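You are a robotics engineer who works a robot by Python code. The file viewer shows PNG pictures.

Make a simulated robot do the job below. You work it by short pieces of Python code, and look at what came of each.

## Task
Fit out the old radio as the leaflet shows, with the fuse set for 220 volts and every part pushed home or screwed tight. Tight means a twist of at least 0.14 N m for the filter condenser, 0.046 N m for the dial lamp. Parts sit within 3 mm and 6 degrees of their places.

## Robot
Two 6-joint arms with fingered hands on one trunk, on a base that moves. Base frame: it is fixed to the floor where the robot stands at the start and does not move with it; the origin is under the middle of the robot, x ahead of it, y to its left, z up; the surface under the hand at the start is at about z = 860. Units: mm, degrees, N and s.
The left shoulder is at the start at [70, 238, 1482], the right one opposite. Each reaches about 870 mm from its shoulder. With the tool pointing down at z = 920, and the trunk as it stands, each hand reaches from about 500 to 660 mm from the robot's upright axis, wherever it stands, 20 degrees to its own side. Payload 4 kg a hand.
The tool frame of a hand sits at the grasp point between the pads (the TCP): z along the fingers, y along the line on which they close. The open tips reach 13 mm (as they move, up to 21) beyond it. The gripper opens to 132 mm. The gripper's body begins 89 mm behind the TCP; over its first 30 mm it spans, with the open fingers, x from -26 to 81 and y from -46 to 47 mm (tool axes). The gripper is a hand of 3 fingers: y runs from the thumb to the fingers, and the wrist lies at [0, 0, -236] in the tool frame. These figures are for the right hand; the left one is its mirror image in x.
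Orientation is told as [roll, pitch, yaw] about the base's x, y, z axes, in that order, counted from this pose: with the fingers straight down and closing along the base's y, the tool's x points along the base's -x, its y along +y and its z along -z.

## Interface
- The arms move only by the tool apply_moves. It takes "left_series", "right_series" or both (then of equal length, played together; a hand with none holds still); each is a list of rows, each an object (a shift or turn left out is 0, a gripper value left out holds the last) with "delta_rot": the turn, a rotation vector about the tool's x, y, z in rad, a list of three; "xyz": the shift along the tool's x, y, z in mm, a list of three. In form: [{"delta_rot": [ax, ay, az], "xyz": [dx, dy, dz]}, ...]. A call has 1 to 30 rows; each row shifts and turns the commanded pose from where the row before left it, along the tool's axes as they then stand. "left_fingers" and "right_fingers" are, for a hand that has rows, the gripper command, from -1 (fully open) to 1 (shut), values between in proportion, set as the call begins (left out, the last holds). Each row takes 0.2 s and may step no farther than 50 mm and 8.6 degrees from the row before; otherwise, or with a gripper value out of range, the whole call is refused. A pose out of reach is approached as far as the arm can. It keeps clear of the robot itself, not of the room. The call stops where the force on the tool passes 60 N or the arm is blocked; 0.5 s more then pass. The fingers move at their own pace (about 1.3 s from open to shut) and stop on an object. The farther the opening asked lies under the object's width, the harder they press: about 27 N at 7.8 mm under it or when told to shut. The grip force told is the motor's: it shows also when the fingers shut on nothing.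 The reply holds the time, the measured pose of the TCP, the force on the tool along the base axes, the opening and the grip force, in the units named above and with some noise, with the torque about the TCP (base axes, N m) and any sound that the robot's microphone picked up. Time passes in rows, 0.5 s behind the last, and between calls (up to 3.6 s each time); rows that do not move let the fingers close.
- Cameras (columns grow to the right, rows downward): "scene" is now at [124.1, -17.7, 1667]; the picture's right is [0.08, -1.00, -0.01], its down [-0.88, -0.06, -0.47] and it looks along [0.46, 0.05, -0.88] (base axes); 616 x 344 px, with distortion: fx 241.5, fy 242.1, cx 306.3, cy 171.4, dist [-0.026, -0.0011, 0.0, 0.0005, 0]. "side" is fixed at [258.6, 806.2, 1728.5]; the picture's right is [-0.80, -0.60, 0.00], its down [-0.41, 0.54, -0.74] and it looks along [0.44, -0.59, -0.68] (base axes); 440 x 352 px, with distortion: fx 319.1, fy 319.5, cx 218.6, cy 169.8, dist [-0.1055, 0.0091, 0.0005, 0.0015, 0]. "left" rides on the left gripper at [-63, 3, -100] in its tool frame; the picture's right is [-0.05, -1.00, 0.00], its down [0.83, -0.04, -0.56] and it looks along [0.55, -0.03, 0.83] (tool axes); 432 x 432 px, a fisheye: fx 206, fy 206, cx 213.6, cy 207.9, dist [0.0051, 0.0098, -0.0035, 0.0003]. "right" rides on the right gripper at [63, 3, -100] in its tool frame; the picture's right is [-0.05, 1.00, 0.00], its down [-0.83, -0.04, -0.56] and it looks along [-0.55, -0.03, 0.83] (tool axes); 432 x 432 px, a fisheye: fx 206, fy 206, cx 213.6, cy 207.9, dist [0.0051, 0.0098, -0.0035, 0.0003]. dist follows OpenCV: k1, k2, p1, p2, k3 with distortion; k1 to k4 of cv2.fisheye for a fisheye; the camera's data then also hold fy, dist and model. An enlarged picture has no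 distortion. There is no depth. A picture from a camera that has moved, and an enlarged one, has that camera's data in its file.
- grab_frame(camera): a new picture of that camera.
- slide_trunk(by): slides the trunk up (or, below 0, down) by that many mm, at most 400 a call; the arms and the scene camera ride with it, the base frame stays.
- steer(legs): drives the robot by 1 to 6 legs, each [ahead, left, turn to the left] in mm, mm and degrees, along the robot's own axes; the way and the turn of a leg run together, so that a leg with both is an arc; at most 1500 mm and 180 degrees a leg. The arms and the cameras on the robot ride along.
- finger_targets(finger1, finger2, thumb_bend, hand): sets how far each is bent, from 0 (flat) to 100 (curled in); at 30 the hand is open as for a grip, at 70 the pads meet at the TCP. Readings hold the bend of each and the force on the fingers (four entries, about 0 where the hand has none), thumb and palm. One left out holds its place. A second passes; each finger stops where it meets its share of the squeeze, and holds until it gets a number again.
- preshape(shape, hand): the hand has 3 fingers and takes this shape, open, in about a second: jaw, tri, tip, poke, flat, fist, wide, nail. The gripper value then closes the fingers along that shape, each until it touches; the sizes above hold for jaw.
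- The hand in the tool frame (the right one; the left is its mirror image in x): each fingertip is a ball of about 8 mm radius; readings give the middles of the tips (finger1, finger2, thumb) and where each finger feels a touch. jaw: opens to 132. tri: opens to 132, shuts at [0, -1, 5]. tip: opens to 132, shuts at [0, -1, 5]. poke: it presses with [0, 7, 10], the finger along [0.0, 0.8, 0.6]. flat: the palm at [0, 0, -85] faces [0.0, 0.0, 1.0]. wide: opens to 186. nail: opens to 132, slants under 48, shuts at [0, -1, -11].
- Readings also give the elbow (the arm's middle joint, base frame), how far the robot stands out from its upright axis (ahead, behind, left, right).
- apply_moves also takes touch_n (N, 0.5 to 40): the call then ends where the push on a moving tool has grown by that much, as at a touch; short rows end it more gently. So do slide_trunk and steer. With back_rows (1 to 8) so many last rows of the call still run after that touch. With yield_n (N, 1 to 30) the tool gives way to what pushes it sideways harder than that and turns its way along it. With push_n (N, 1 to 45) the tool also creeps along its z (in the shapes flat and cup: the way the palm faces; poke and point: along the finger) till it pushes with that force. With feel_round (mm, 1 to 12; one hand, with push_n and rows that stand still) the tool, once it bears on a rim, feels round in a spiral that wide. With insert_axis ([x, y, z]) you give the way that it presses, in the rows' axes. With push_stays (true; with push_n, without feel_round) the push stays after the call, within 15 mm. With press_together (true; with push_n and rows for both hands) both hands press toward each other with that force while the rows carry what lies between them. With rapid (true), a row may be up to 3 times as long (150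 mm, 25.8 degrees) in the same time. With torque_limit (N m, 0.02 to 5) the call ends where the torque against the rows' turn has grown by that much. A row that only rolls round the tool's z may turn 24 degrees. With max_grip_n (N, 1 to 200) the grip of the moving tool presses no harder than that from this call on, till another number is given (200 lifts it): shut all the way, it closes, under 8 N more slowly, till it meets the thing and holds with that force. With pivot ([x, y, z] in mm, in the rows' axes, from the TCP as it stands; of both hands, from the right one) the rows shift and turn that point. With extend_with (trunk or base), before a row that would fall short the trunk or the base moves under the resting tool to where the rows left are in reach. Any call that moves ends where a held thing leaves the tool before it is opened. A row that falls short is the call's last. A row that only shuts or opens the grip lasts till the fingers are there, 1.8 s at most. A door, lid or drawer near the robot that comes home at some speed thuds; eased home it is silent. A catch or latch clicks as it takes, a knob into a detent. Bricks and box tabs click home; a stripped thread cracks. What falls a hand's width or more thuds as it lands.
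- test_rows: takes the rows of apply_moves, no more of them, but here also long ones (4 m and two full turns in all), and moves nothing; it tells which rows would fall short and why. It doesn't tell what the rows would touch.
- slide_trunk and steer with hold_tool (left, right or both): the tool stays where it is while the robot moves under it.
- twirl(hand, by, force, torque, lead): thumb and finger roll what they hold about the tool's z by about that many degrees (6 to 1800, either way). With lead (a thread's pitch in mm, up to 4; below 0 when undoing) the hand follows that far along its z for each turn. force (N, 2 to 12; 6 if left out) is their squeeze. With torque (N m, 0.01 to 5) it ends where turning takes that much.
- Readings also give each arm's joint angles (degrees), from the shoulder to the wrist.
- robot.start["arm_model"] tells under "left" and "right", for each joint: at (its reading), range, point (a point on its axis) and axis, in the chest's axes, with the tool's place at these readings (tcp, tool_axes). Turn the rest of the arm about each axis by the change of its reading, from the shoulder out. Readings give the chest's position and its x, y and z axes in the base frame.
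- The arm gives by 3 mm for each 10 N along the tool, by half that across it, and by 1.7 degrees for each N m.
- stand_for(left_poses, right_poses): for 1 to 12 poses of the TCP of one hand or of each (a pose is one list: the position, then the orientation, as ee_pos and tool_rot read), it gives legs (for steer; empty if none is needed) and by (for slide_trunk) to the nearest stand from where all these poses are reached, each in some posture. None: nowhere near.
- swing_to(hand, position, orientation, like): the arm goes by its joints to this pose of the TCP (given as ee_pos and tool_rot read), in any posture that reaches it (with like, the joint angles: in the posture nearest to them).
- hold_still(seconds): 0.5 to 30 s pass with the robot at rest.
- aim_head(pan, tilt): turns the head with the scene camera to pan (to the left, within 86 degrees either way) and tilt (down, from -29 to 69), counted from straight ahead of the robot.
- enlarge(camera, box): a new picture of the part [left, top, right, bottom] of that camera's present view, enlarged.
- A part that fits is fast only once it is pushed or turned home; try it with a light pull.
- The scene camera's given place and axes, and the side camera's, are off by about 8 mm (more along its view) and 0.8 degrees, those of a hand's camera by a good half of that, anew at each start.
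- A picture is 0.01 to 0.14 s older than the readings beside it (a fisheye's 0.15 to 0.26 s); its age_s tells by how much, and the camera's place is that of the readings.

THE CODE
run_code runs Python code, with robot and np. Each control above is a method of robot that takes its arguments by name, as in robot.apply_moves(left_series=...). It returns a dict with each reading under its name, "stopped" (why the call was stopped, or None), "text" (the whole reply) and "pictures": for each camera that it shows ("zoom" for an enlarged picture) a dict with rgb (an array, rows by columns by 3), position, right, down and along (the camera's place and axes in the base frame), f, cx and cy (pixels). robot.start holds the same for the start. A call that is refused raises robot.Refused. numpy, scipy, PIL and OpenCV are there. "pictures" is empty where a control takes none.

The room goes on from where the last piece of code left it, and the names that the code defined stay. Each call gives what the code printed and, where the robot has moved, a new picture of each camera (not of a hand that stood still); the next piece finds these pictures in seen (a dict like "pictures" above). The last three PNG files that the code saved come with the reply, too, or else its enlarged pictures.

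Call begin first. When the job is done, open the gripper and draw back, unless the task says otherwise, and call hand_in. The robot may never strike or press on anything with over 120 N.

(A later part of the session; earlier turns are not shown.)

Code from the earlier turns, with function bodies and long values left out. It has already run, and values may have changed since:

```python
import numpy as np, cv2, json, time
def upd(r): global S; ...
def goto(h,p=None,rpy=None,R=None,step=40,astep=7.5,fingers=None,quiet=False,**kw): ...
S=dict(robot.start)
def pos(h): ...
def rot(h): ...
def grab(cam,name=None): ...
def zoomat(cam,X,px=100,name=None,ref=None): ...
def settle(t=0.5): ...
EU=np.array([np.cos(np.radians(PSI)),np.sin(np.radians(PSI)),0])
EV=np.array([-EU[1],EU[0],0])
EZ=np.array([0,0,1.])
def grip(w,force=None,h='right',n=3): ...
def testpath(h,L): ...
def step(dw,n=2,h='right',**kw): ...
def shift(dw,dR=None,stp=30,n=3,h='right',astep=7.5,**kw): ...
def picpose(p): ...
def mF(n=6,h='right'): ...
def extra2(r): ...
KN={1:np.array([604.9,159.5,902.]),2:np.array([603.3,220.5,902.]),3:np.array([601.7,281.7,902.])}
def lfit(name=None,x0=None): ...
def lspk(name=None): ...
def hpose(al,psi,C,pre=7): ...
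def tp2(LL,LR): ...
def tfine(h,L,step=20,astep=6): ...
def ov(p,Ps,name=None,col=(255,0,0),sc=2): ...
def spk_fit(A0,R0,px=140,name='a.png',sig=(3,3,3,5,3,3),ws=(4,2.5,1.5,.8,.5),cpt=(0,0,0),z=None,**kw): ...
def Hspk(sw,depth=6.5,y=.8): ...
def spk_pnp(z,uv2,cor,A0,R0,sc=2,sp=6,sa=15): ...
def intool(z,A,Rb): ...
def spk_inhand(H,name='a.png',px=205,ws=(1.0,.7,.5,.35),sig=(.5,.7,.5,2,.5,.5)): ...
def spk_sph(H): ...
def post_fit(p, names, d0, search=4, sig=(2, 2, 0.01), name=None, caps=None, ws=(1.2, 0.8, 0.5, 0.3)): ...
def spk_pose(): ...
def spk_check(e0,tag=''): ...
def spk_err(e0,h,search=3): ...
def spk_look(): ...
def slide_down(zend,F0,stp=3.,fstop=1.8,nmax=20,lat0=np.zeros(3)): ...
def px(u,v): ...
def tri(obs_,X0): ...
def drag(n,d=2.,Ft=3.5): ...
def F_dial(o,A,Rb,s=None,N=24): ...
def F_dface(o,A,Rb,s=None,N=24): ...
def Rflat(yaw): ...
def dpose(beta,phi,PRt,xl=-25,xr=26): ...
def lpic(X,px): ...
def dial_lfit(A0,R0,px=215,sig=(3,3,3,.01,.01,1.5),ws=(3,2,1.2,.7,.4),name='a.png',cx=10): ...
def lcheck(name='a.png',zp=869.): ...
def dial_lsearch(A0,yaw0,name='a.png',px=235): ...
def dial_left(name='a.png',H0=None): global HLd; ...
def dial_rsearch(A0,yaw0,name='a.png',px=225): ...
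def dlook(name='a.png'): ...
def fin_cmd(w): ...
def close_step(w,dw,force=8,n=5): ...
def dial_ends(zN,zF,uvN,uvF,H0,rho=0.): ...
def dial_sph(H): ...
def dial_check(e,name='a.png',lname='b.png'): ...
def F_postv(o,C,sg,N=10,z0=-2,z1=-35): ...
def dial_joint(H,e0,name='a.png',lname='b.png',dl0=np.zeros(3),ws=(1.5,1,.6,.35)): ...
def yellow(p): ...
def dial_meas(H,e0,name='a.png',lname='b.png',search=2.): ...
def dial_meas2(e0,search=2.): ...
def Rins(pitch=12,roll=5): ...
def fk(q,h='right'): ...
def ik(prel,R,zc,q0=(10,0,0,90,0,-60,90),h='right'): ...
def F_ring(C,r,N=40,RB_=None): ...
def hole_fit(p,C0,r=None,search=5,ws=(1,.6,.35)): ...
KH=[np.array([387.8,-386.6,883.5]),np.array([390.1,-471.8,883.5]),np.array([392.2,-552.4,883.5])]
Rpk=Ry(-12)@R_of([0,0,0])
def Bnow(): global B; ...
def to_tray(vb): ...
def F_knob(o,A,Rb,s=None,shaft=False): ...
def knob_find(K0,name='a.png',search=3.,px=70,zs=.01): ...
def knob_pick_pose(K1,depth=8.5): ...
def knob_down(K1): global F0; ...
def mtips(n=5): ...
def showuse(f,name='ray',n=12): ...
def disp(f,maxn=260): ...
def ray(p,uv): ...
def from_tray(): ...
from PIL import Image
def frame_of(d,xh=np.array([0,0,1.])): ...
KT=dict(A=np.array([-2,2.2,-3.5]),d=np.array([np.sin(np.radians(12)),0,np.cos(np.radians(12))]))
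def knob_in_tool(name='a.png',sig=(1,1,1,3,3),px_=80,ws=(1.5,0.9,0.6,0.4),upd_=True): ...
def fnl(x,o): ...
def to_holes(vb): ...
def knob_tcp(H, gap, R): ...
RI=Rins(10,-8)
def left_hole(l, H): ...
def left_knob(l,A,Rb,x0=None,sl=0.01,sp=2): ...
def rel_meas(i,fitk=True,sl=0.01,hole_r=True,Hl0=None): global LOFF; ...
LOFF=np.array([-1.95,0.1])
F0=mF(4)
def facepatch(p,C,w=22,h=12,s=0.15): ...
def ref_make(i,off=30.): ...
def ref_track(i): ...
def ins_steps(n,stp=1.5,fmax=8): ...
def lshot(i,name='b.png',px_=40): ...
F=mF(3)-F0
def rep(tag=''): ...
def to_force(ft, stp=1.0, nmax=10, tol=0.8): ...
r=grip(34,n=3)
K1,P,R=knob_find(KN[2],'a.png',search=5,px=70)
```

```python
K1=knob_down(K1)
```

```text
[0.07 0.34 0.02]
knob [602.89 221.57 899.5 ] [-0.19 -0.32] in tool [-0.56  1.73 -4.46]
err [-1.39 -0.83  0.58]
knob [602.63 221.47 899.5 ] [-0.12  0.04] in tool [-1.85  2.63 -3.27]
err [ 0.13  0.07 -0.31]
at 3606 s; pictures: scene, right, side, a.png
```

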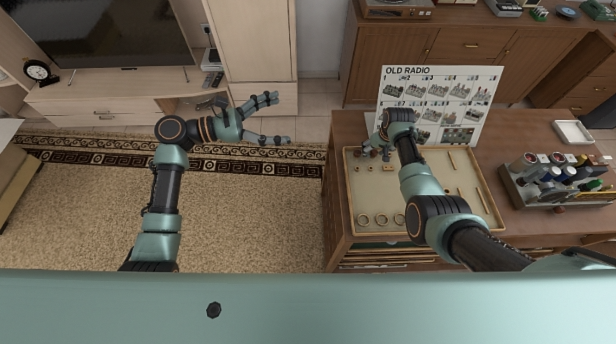

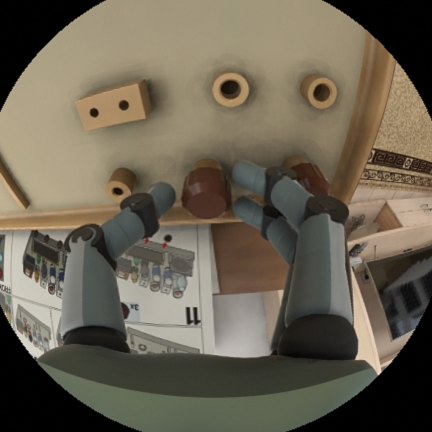

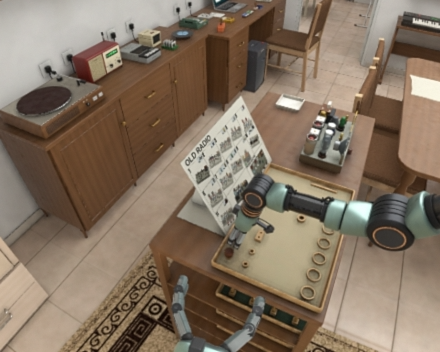

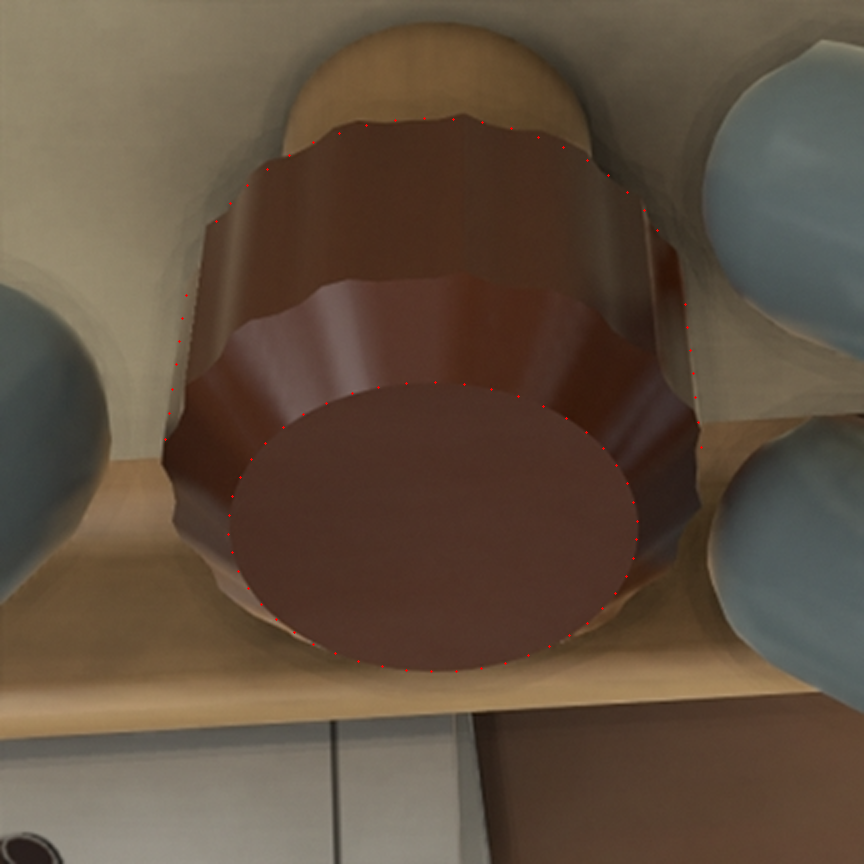

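```python
F0=mF(4)
r=grip(None,5,n=8); print(S['right_width'],S['right_finger forces'],S['right_fingertips'],(mF(3)-F0).round(1))
r=grip(None,20,n=4); print(S['right_width'],S['right_finger forces'],S['right_fingertips'],S.get('right_touch'),(mF(3)-F0).round(1))
KT['A']=np.array([-1.5,3.0,-3.8]);KT['d']=np.array([np.sin(np.radians(11)),0,np.cos(np.radians(11))])
z=knob_in_tool()
```

```text
22.0 [1.8, 2.0, 0.0, 0.0, 3.8, 0.0] [[12.1, 19.4, 6.7], [-11.2, 21.1, 6.2], [-0.5, -20.7, 3.9]] [ 0.4 -0.3  0.3]
22.2 [6.4, 7.2, 0.1, 0.0, 13.4, 0.1] [[12.6, 17.9, 5.1], [-11.7, 18.8, 5.9], [0.2, -18.4, 3.7]] [[9.2, 14.1, 4.7], [-9.7, 14.6, 4.6], [-1.2, -12.7, 4.2]] [ 0.8 -0.1  0.2]
knob in tool [-2.21  3.18 -3.5 ] dir [ 0.22 -0.01  0.98] pitch 12.6 side -0.6 tip [ 4.14  2.9  25.  ]
at 3611 s; pictures: scene, right, side, a.png
```

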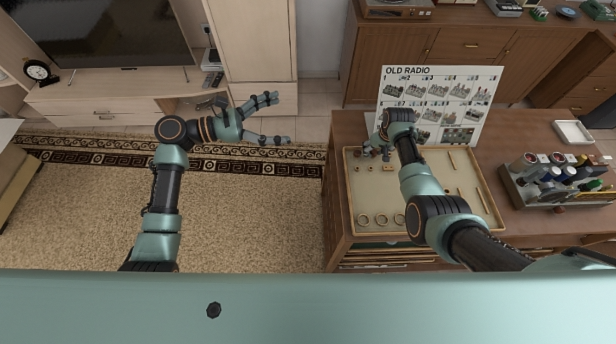

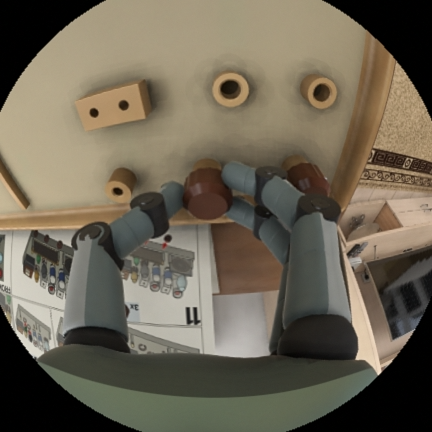

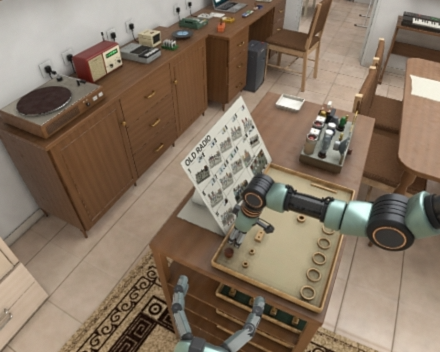

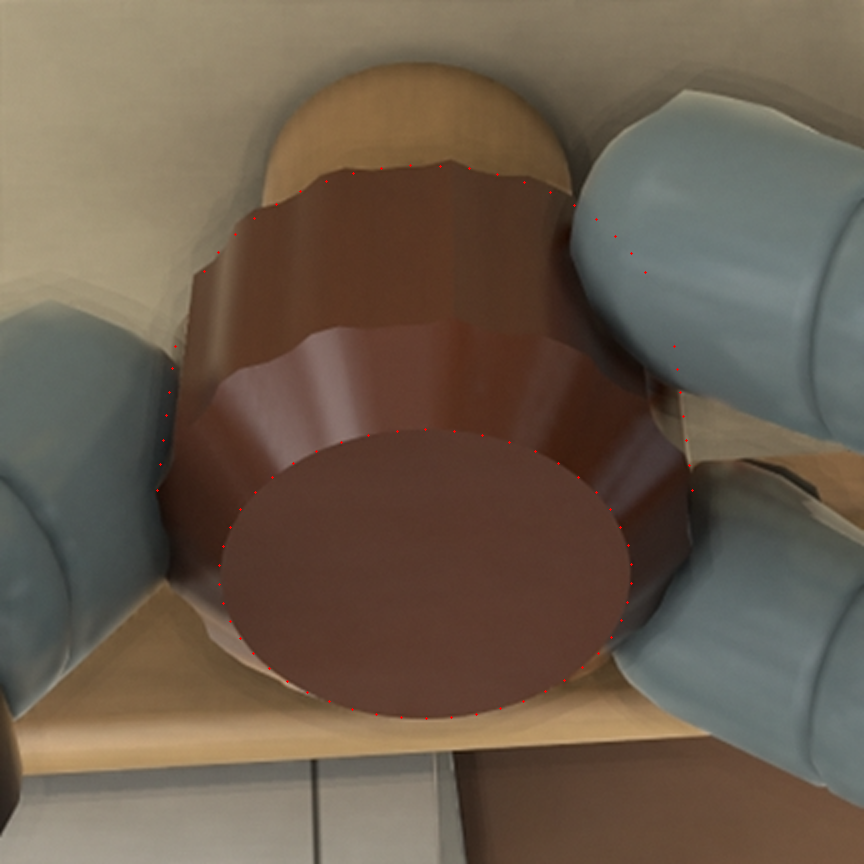

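```python
def lift_knob():
    F0=mF(4); print(S['right_width'],S['right_gripper_force'])
    r=shift([0,0,6],stp=1.5,n=3,touch_n=10); extra2(r); F=mF(3)-F0; print(F)
    if r['stopped'] or np.linalg.norm(F)>4: raise Exception('force')
    r=shift([0,0,24],stp=3,n=3,touch_n=10); extra2(r); print(mF(3)-F0)
    r=shift([0,0,20],stp=6,n=3); print(pos('right'),S['right_width'],S['right_gripper_force'])
lift_knob()
from_tray()
to_holes(-215)
z=knob_in_tool()
print(S['right_elbow'])
```

```text
22.2 13.8
[-0.42 -0.31 -0.32]
[-0.44 -0.24 -0.27]
[599.87 219.5  945.  ] 21.6 14.7
[24.9, 2.4, 0.0, 84.1, 2.7, -96.9, 88.3]
every row is in reach
[ 491.33  205.63 1179.5 ] [-21.1, 13.6, 0.0, 133.1, -4.0, -34.3, 98.6] 21.3
base [-212.68  473.46    0.1 ]
base [-210.96 -224.8    -0.9 ]
[-210.96 -224.8     0.  ] [ 301.72 -501.1  1177.6 ] [ 308.73 -163.48 1197.2 ]
knob in tool [-2.18  3.19 -3.51] dir [ 0.18 -0.01  0.98] pitch 10.7 side -0.3 tip [ 3.24  3.04 25.19]
[-156.8, -529.3, 1135.5]
at 3639 s; pictures: scene, right, left, side, a.png
```

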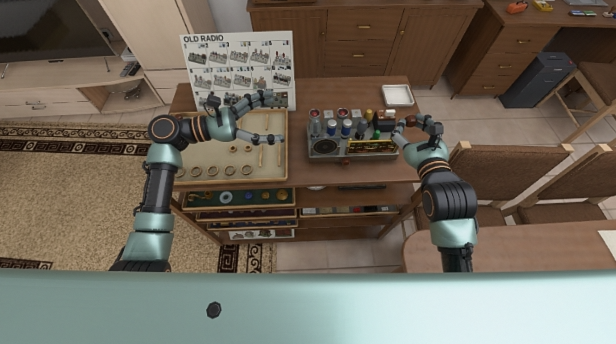

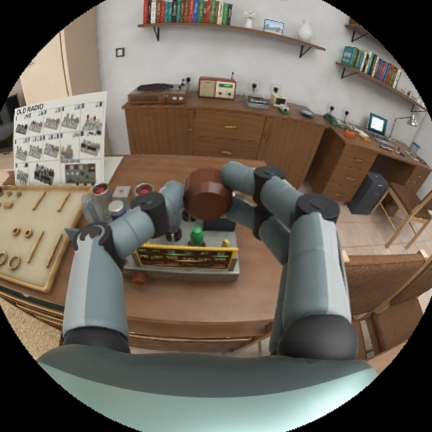

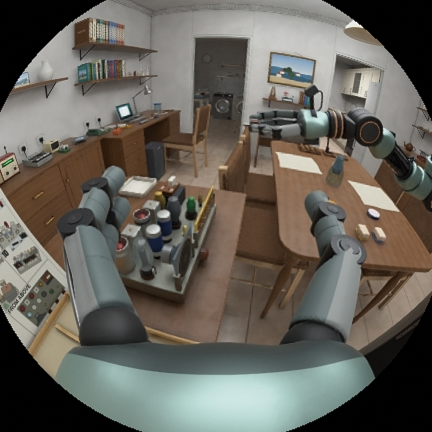

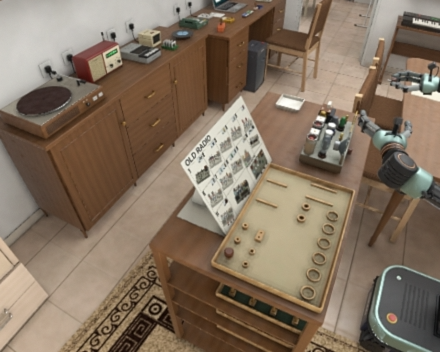

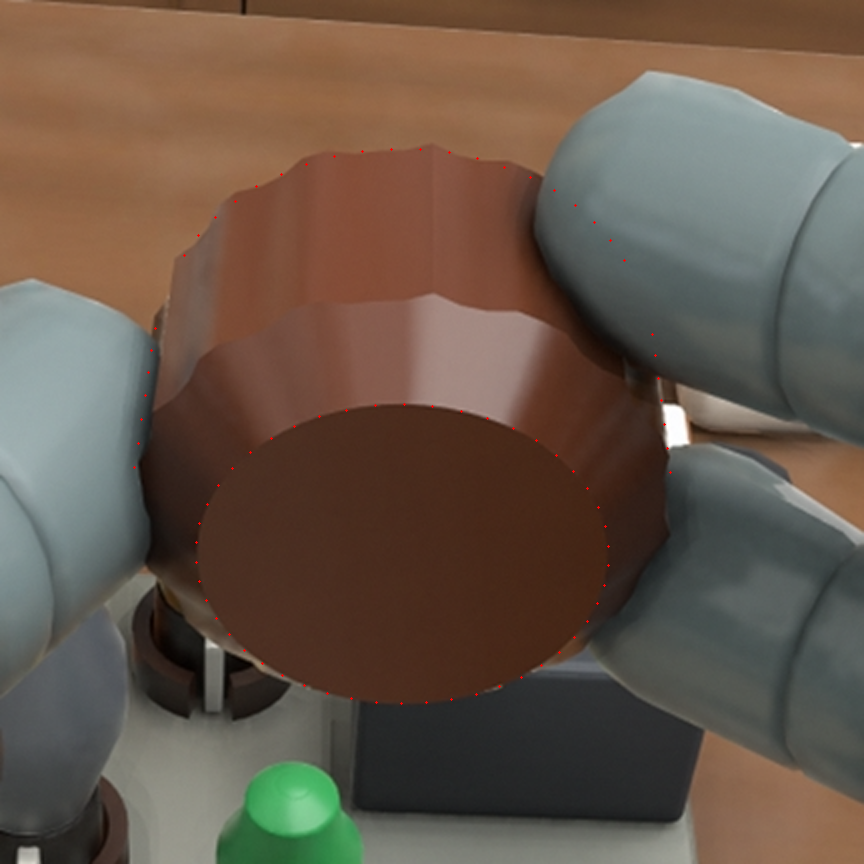

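```python
tl=pos('left')+np.array(S['left_fingertips'])@rot('left').T; print((tl-[0,0,250]).round(0))
assert tl[:,1].min()>-225
def approach(i):
    global RI,F0,LOFF
    r=robot.slide_trunk(by=-250); upd(r); settle(0.5); print(r['stopped'],pos('right'),pos('left'),S['right_elbow'],S['chest position'])
    RI=Rins(10.5,-8)
    pt=knob_tcp(KH[i],27,RI)
    print(pt, RI@KT['d'])
    L=[(pt+[-8,0,15],RI),(pt+[0,0,3],RI),(knob_tcp(KH[i],-14,RI),RI)]
    t_=testpath('right',L);print(t_)
    if 'every' not in t_: raise Exception('reach')
    goto('right',L[0][0],R=RI,step=12,quiet=True)
    goto('right',L[1][0],R=RI,step=4,quiet=True,touch_n=6)
    F0=mF(4)
    print(pos('right'),S['right_joint angles'],F0)
approach(1)
LOFF=np.array([-2,0.8])
D,P=rel_meas(1)
```

```text
[[ 376. -153.  959.]
 [ 376. -152.  936.]
 [ 243. -184.  947.]]
None [ 302.36 -500.19  928.4 ] [ 308.   -162.26  947.3 ] [-158.5, -535.9, 881.6] [-174.8, -268.1, 1193.3]
[ 335.08 -470.07  884.47] [1.   0.03 0.  ]
every row is in reach
[ 334.95 -470.08  889.3 ] [-16.7, -2.7, 0.0, 122.7, 2.0, -26.1, 76.2] [-0.2  -0.09 -0.11]
knob in tool [-2.12  3.18 -3.34] dir [ 0.18 -0.01  0.98] pitch 10.2 side -0.8 tip [ 3.07  2.75 25.39]
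P [ 333.1 -468.4  887.3] right D [28.77 -1.72 -3.28] r 3.55 | left D [25.59 -1.72 -1.58] x [-1.42  0.75 -0.62  0.  ] Hl-H [-4.6  0.1  1.9] dir yaw,pitch [0.7 0.4]
at 3647 s; pictures: scene, right, left, side, a.png, c.png, b.png
```

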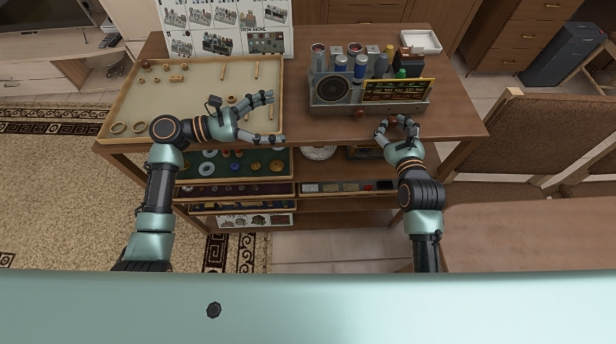

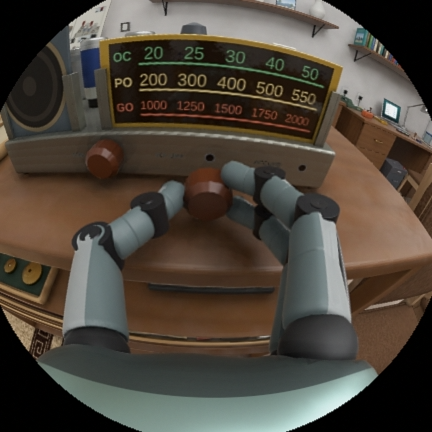

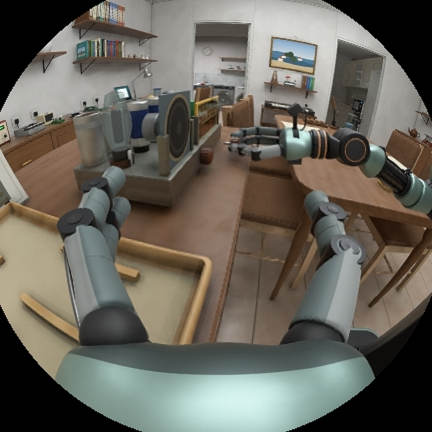

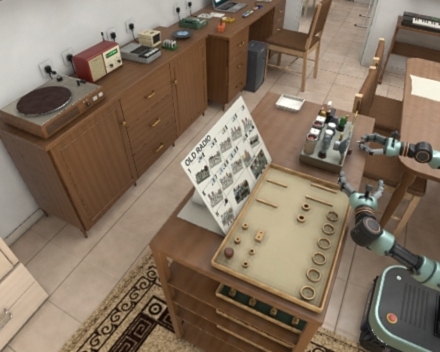

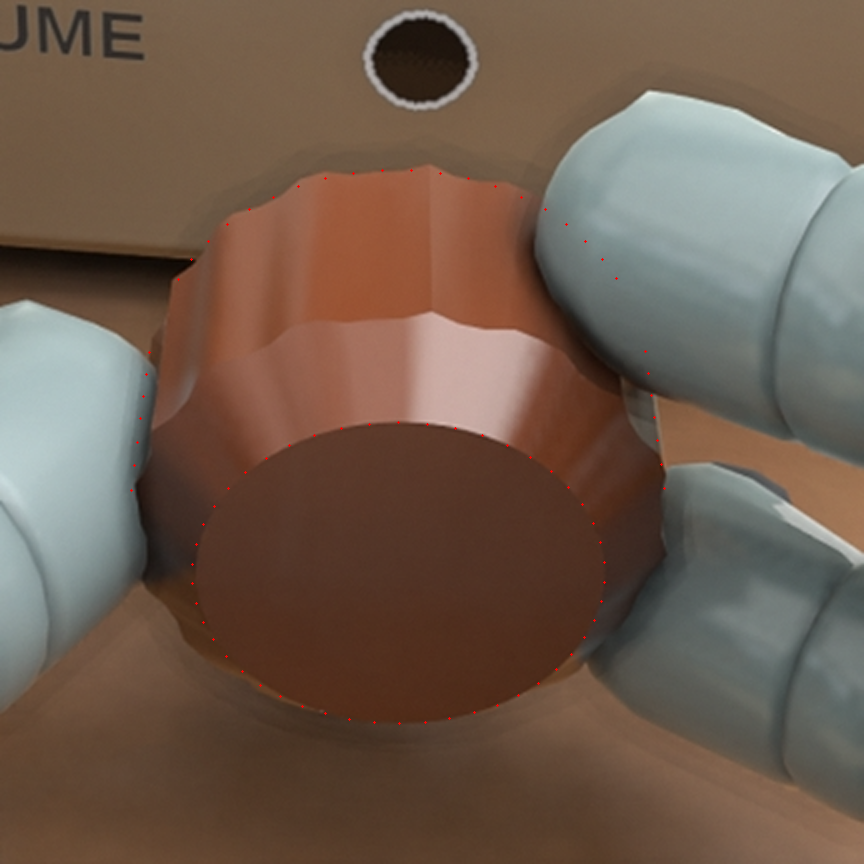

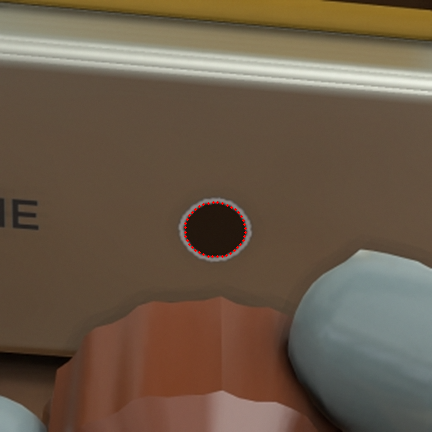

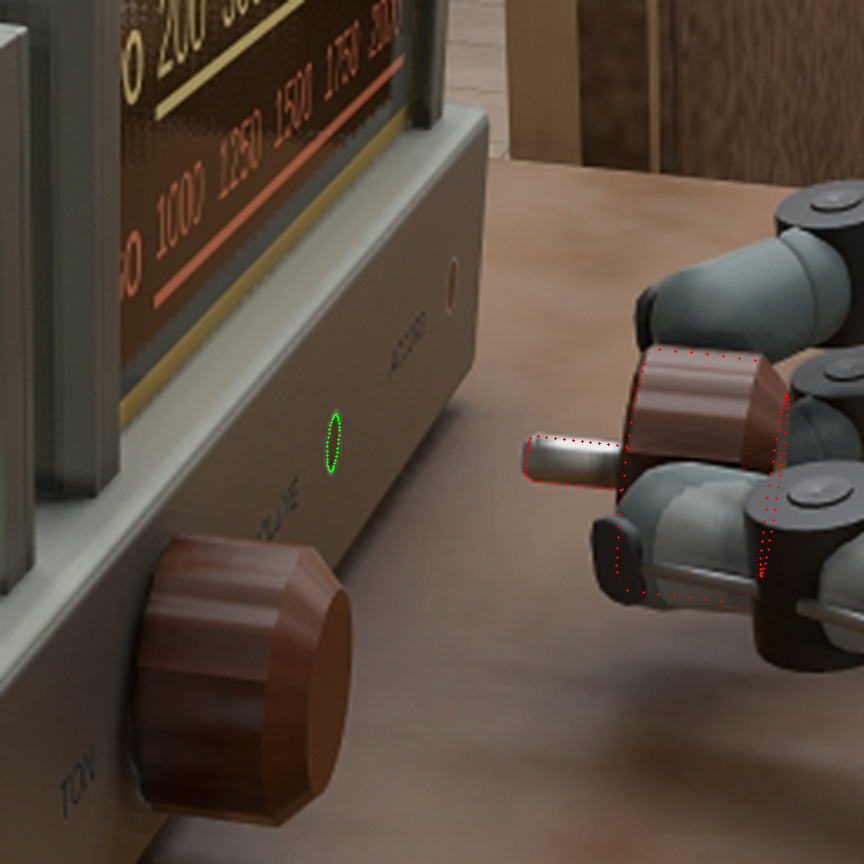

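```python
pt_=ref_make(1,33)
Image.fromarray(np.clip(pt_*1.5,0,255).astype(np.uint8)).save('d.png')
r=shift(16*EU-1.7*EV-1.6*EZ,stp=1.5,n=6,touch_n=4); extra2(r); print(mF(4)-F0)
ref_track(1)
D,P=rel_meas(1,fitk=False,hole_r=False)
```

```text
[ 0.03  0.32 -0.02]
ref 0.99 dv,dz -0.0 1.05
P [ 349.2 -468.8  886.1] right D [12.63 -0.88 -0.99] r 0 | left D [ 9.37 -0.88  0.47] x [-1.38  0.09  0.51 -0.  ] Hl-H [-4.7  0.1  2. ] dir yaw,pitch [ 0.7 -0.7]
at 3652 s; pictures: scene, right, side, d.png, b.png
```

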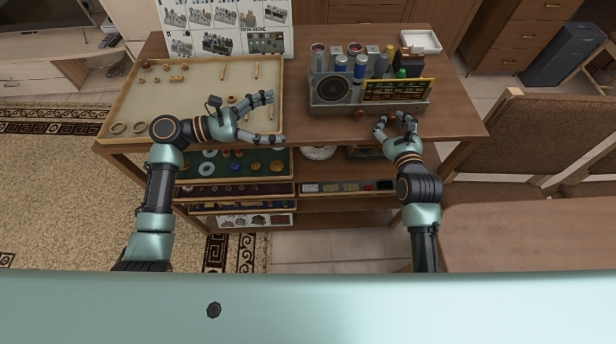

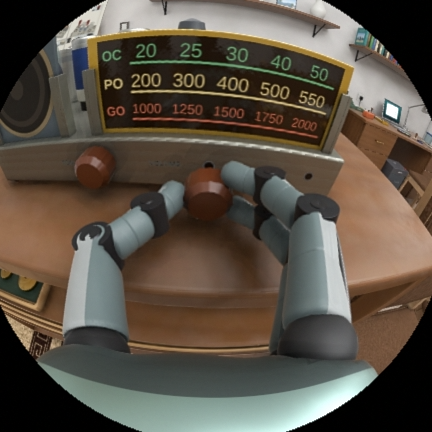

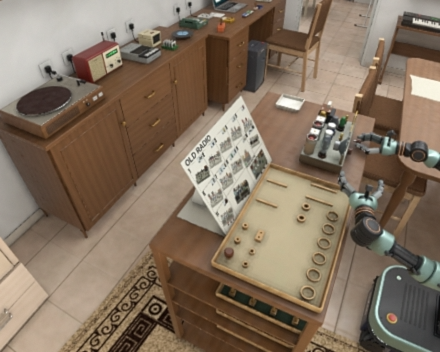

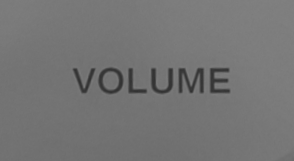

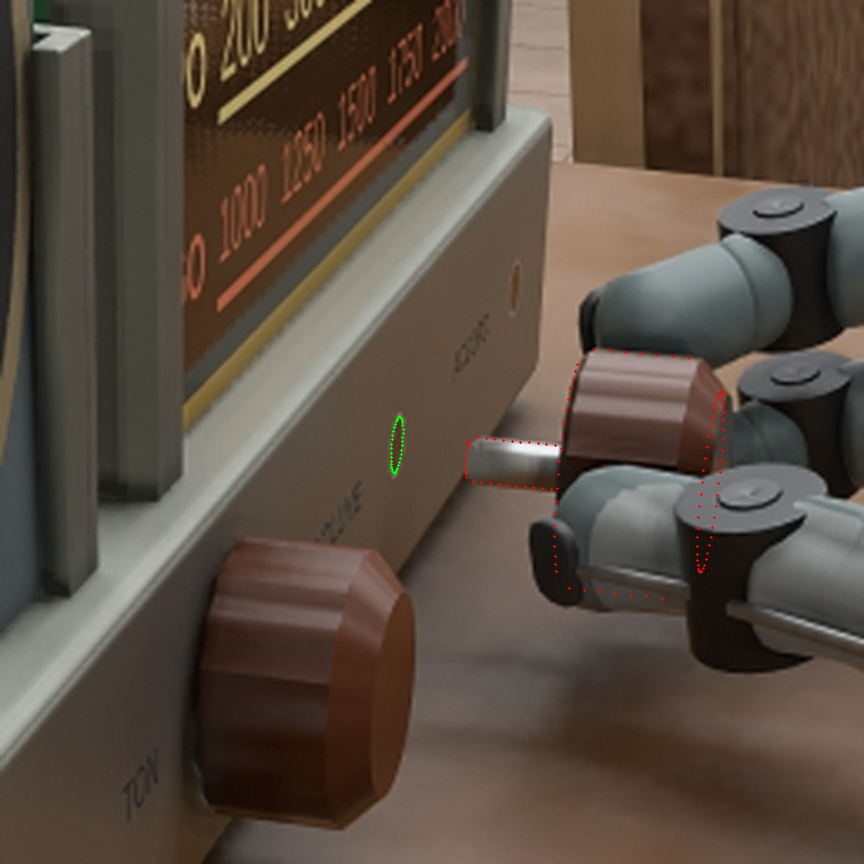

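```python
r=shift(6*EU-0.6*EV+0.3*EZ,stp=1.0,n=5,touch_n=3); extra2(r); print(mF(4)-F0)
ref_track(1)
D,P=rel_meas(1,fitk=False,hole_r=False)
```

```text
[ 0.29 -0.14 -0.29]
ref 0.96 dv,dz -1.05 2.1
P [ 355.9 -470.8  886.8] right D [ 6.04  0.29 -0.56] r 0 | left D [3.71 0.29 0.41] x [-2.11 -0.67  0.29 -0.  ] Hl-H [-4.4 -0.9  1.8] dir yaw,pitch [ 0.7 -0.6]
at 3655 s; pictures: scene, right, side, b.png
```

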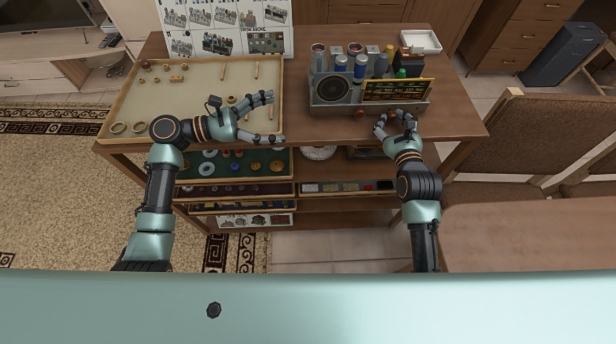

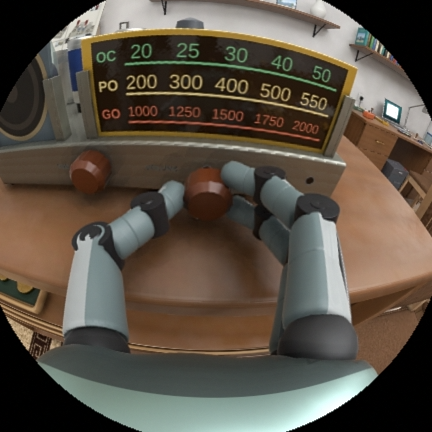

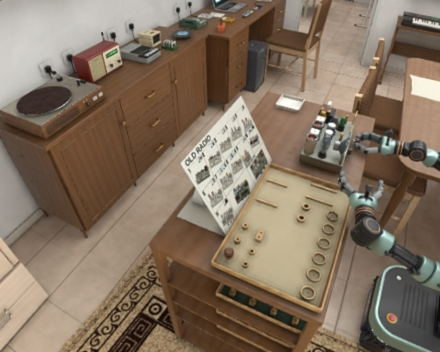

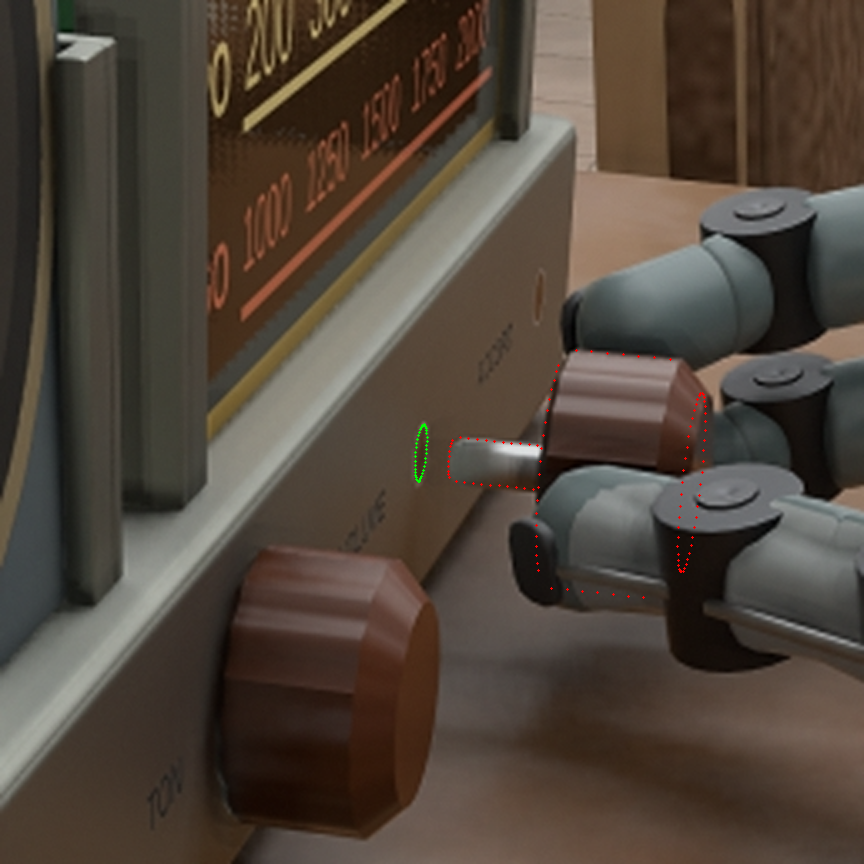

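```python
r=step(1.0*EU+0.3*EZ,n=2)
ins_steps(13,stp=1.3,fmax=3.5)
print(S['right_fingertips'],S['right_finger forces'],S.get('right_touch'))
l=lshot(1)
```

```text
0 [ 357.9 -470.2  885.5] F [-0.  -0.1  0.2] M [-0.03  0.01  0.01] 21.3 None None
1 [ 359.3 -469.7  886.1] F [0.2 0.1 0.2] M [-0.    0.04 -0.01] 22.3 None None
2 [ 360.6 -470.9  886.7] F [ 0.6  0.4 -0.2] M [ 0.03 -0.01  0.  ] 21.8 None None
3 [ 361.3 -470.8  886.7] F [-0.2  0.3 -0.4] M [-0.02 -0.01  0.01] 21.8 None None
4 [ 363.1 -469.1  885.3] F [-0.1  0.9 -0.5] M [0.01 0.01 0.04] 21.8 None None
5 [ 364.2 -469.7  887.3] F [-1.1  3.3 -0.3] M [-0.02  0.    0.09] 22.0 None None
6 [ 366.3 -470.2  886.4] F [-1.2  1.5 -1. ] M [0.   0.01 0.02] 22.0 None None
7 [ 366.4 -469.7  885.5] F [-0.7  1.2  0. ] M [-0.03  0.01  0.03] 22.0 None None
8 [ 367.2 -469.4  886.7] F [-0.5  1.3 -0.3] M [ 0.01 -0.01  0.03] 22.1 None None
9 [ 369.5 -469.3  888.2] F [-0.3  1.2 -1. ] M [ 0.01 -0.02  0.03] 22.1 None None
10 [ 370.8 -468.9  886.9] F [-0.8  0.6 -0.9] M [-0.03 -0.01  0.01] 22.0 None None
11 [ 371.2 -469.9  885.9] F [-3.6  0.3 -0.5] M [ 0.03 -0.08 -0.02] 21.9 None None
[[12.4, 18.5, 4.0], [-12.2, 18.4, 5.1], [0.2, -18.4, 3.7]] [11.8, 11.0, 0.1, 0.0, 18.9, 0.1] [[10.4, 14.0, 7.0], [-8.5, 14.9, 3.7], [-1.1, -13.3, 3.6]]
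at 3675 s; pictures: scene, right, side, b.png
```

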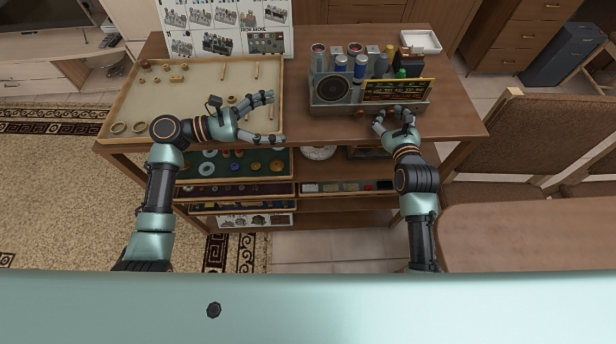

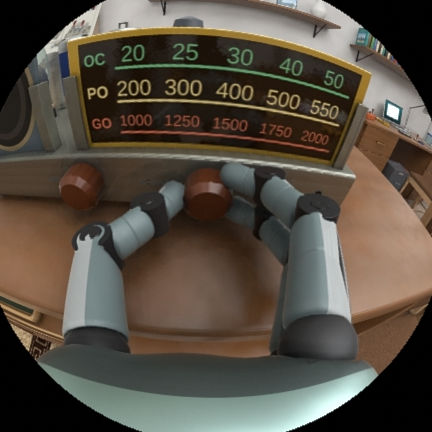

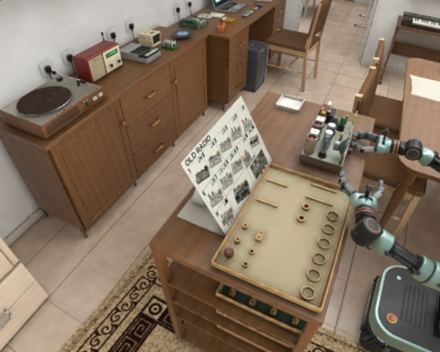

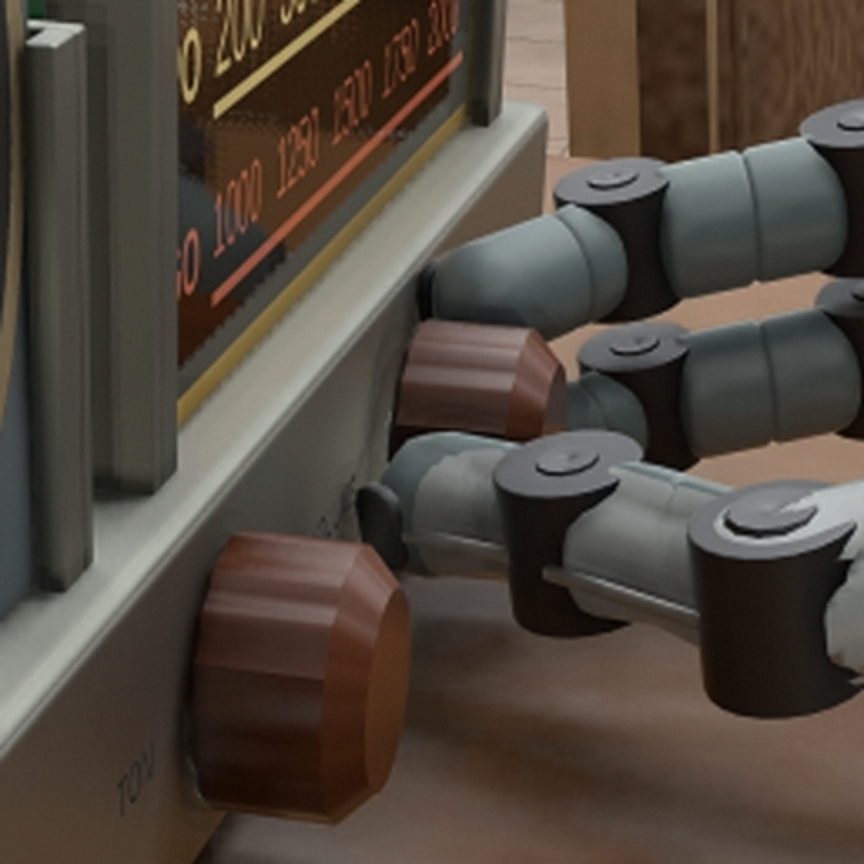

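```python
r=step(-1.5*EU,n=3); rep()
r=grip(30,n=5); rep('open')
r=shift(-5.0*EU,stp=1.2,n=4); rep('back')
r=grip(None,20,n=6); rep('grip'); print(S['right_finger forces'],S['right_fingertips'],r.get('heard'))
l=lshot(1,'a.png')
ins_steps(8,stp=1.2,fmax=8)
print(S['right_fingertips'],S['right_finger forces'],S.get('right_touch'))
l=lshot(1)
```

```text
[ 371.  -470.2  885.9] F [-0.9  3.4 -0.2] 22.1
open [ 371.2 -469.6  886.1] F [0.1 0.  0. ] 30.4
back [ 367.4 -469.7  886.4] F [0.2 0.3 0.6] 31.2
grip [ 367.3 -469.8  886.6] F [0.2 0.3 0.5] 22.8
[7.2, 8.7, 0.0, 0.0, 16.2, 0.1] [[12.0, 14.5, 5.1], [-12.1, 18.9, 4.5], [-0.4, -20.4, 3.4]] None
0 [ 367.6 -469.8  886.5] F [-1.5 -0.1  1.6] M [ 0.    0.   -0.03] 23.1 None None
1 [ 367.9 -469.9  886.6] F [-3.7  0.8  2. ] M [-0.   -0.01 -0.04] 23.2 None None
2 [ 367.8 -470.8  886.6] F [-5.8  0.4  2.2] M [-0.03  0.01 -0.03] 23.2 None None
3 [ 368.8 -469.8  887.9] F [-6.5 -1.   3.3] M [-0.01  0.07 -0.09] 23.5 snap None
4 [ 368.8 -469.8  887.9] F [-6.5 -1.1  3.6] M [-0.    0.04 -0.08] 23.5 None None
5 [ 369.2 -469.5  888. ] F [-10.2  -2.9   4.2] M [ 0.01  0.03 -0.1 ] 23.7 None None
[[11.4, 14.4, 3.8], [-11.7, 19.5, 4.0], [-0.4, -20.4, 3.4]] [9.6, 12.6, 0.1, 0.0, 18.8, 0.0] [[8.4, 11.8, 5.4], [-8.9, 13.6, 4.6], [-1.2, -13.7, 3.2]]
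at 3695 s; pictures: scene, side, a.png, b.png
```

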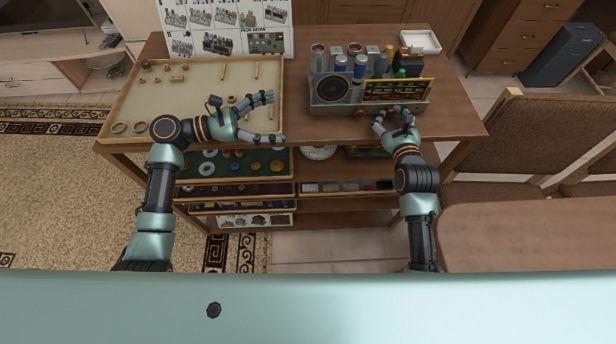

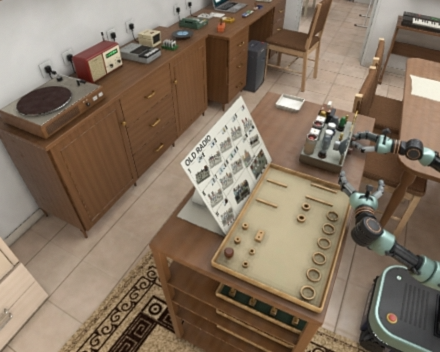

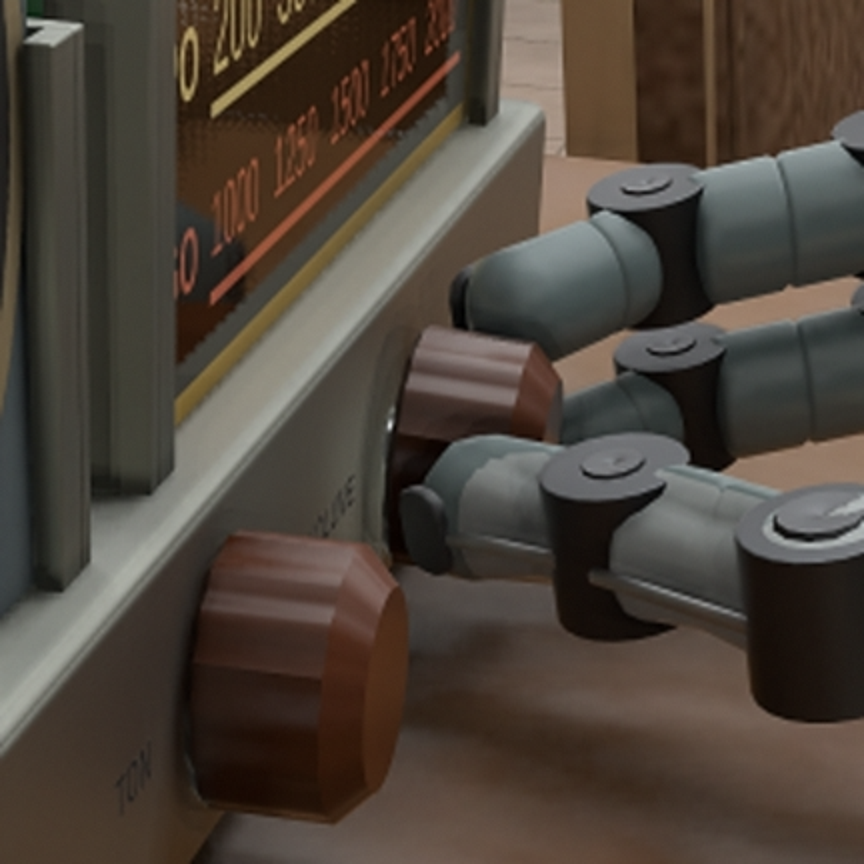

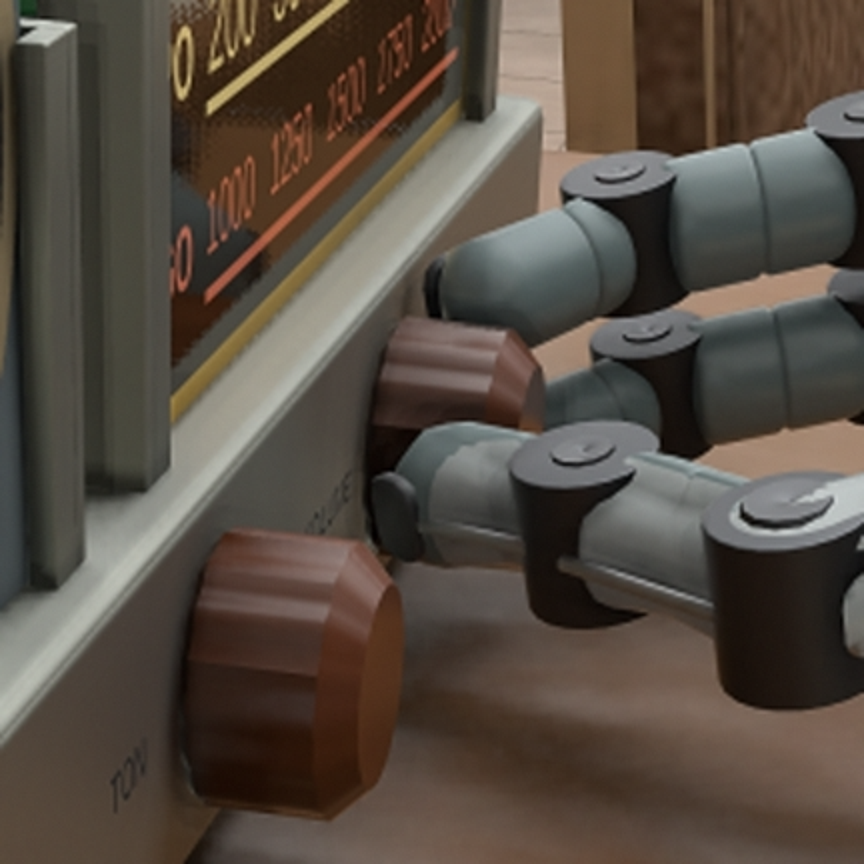

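```python
def finish_knob(i):
    print('pull'); to_force(2.6,nmax=12); l=lshot(i,'a.png'); print('push'); to_force(-4.5); print('unload'); to_force(-0.3)
    r=grip(33,n=5); rep('open')
    r=shift(-30*EU+3*EZ,stp=3,n=3,touch_n=5); rep('back')
    l=lshot(i)
    z=zoomat('right',KH[i]-10*EU,90,name='c.png')
finish_knob(1)
```

```text
pull
 [ 369.2 -469.6  888. ] F [-9.3 -1.1  3.5] 23.7
 [ 369.1 -469.7  888. ] F [-7.2 -0.1  3.8] 23.7
 [ 368.8 -469.6  888.1] F [-4.5  0.   2.4] 23.6
 [ 368.8 -469.6  888.1] F [-2.2  0.3  2. ] 23.6
 [ 368.4 -469.6  888. ] F [-0.1  0.8  2.2] 23.3
 [ 368.4 -469.6  888.2] F [-0.   0.6  0.2] 23.1
 [ 366.9 -470.3  888.6] F [2.6 1.2 1.4] 23.0
push
 [ 366.9 -470.3  888.6] F [1.  0.9 2. ] 23.0
 [ 367.2 -470.3  888.5] F [-1.1  0.4  2.8] 23.1
 [ 367.8 -471.   888.2] F [-2.1  0.6  0.1] 23.1
 [ 367.9 -470.8  888.2] F [-3.8 -2.  -0.6] 23.1
unload
 [ 367.8 -470.9  888.2] F [-2.6 -0.  -0.6] 23.1
 [ 367.6 -470.8  888.2] F [-0.5 -2.6 -1.1] 23.1
open [ 368.5 -468.8  888.7] F [-0.   0.3  0. ] 33.5
back [ 340.2 -470.8  892. ] F [0.2 0.2 0.2] 33.5
at 3721 s; pictures: scene, right, side, a.png, b.png, c.png
```

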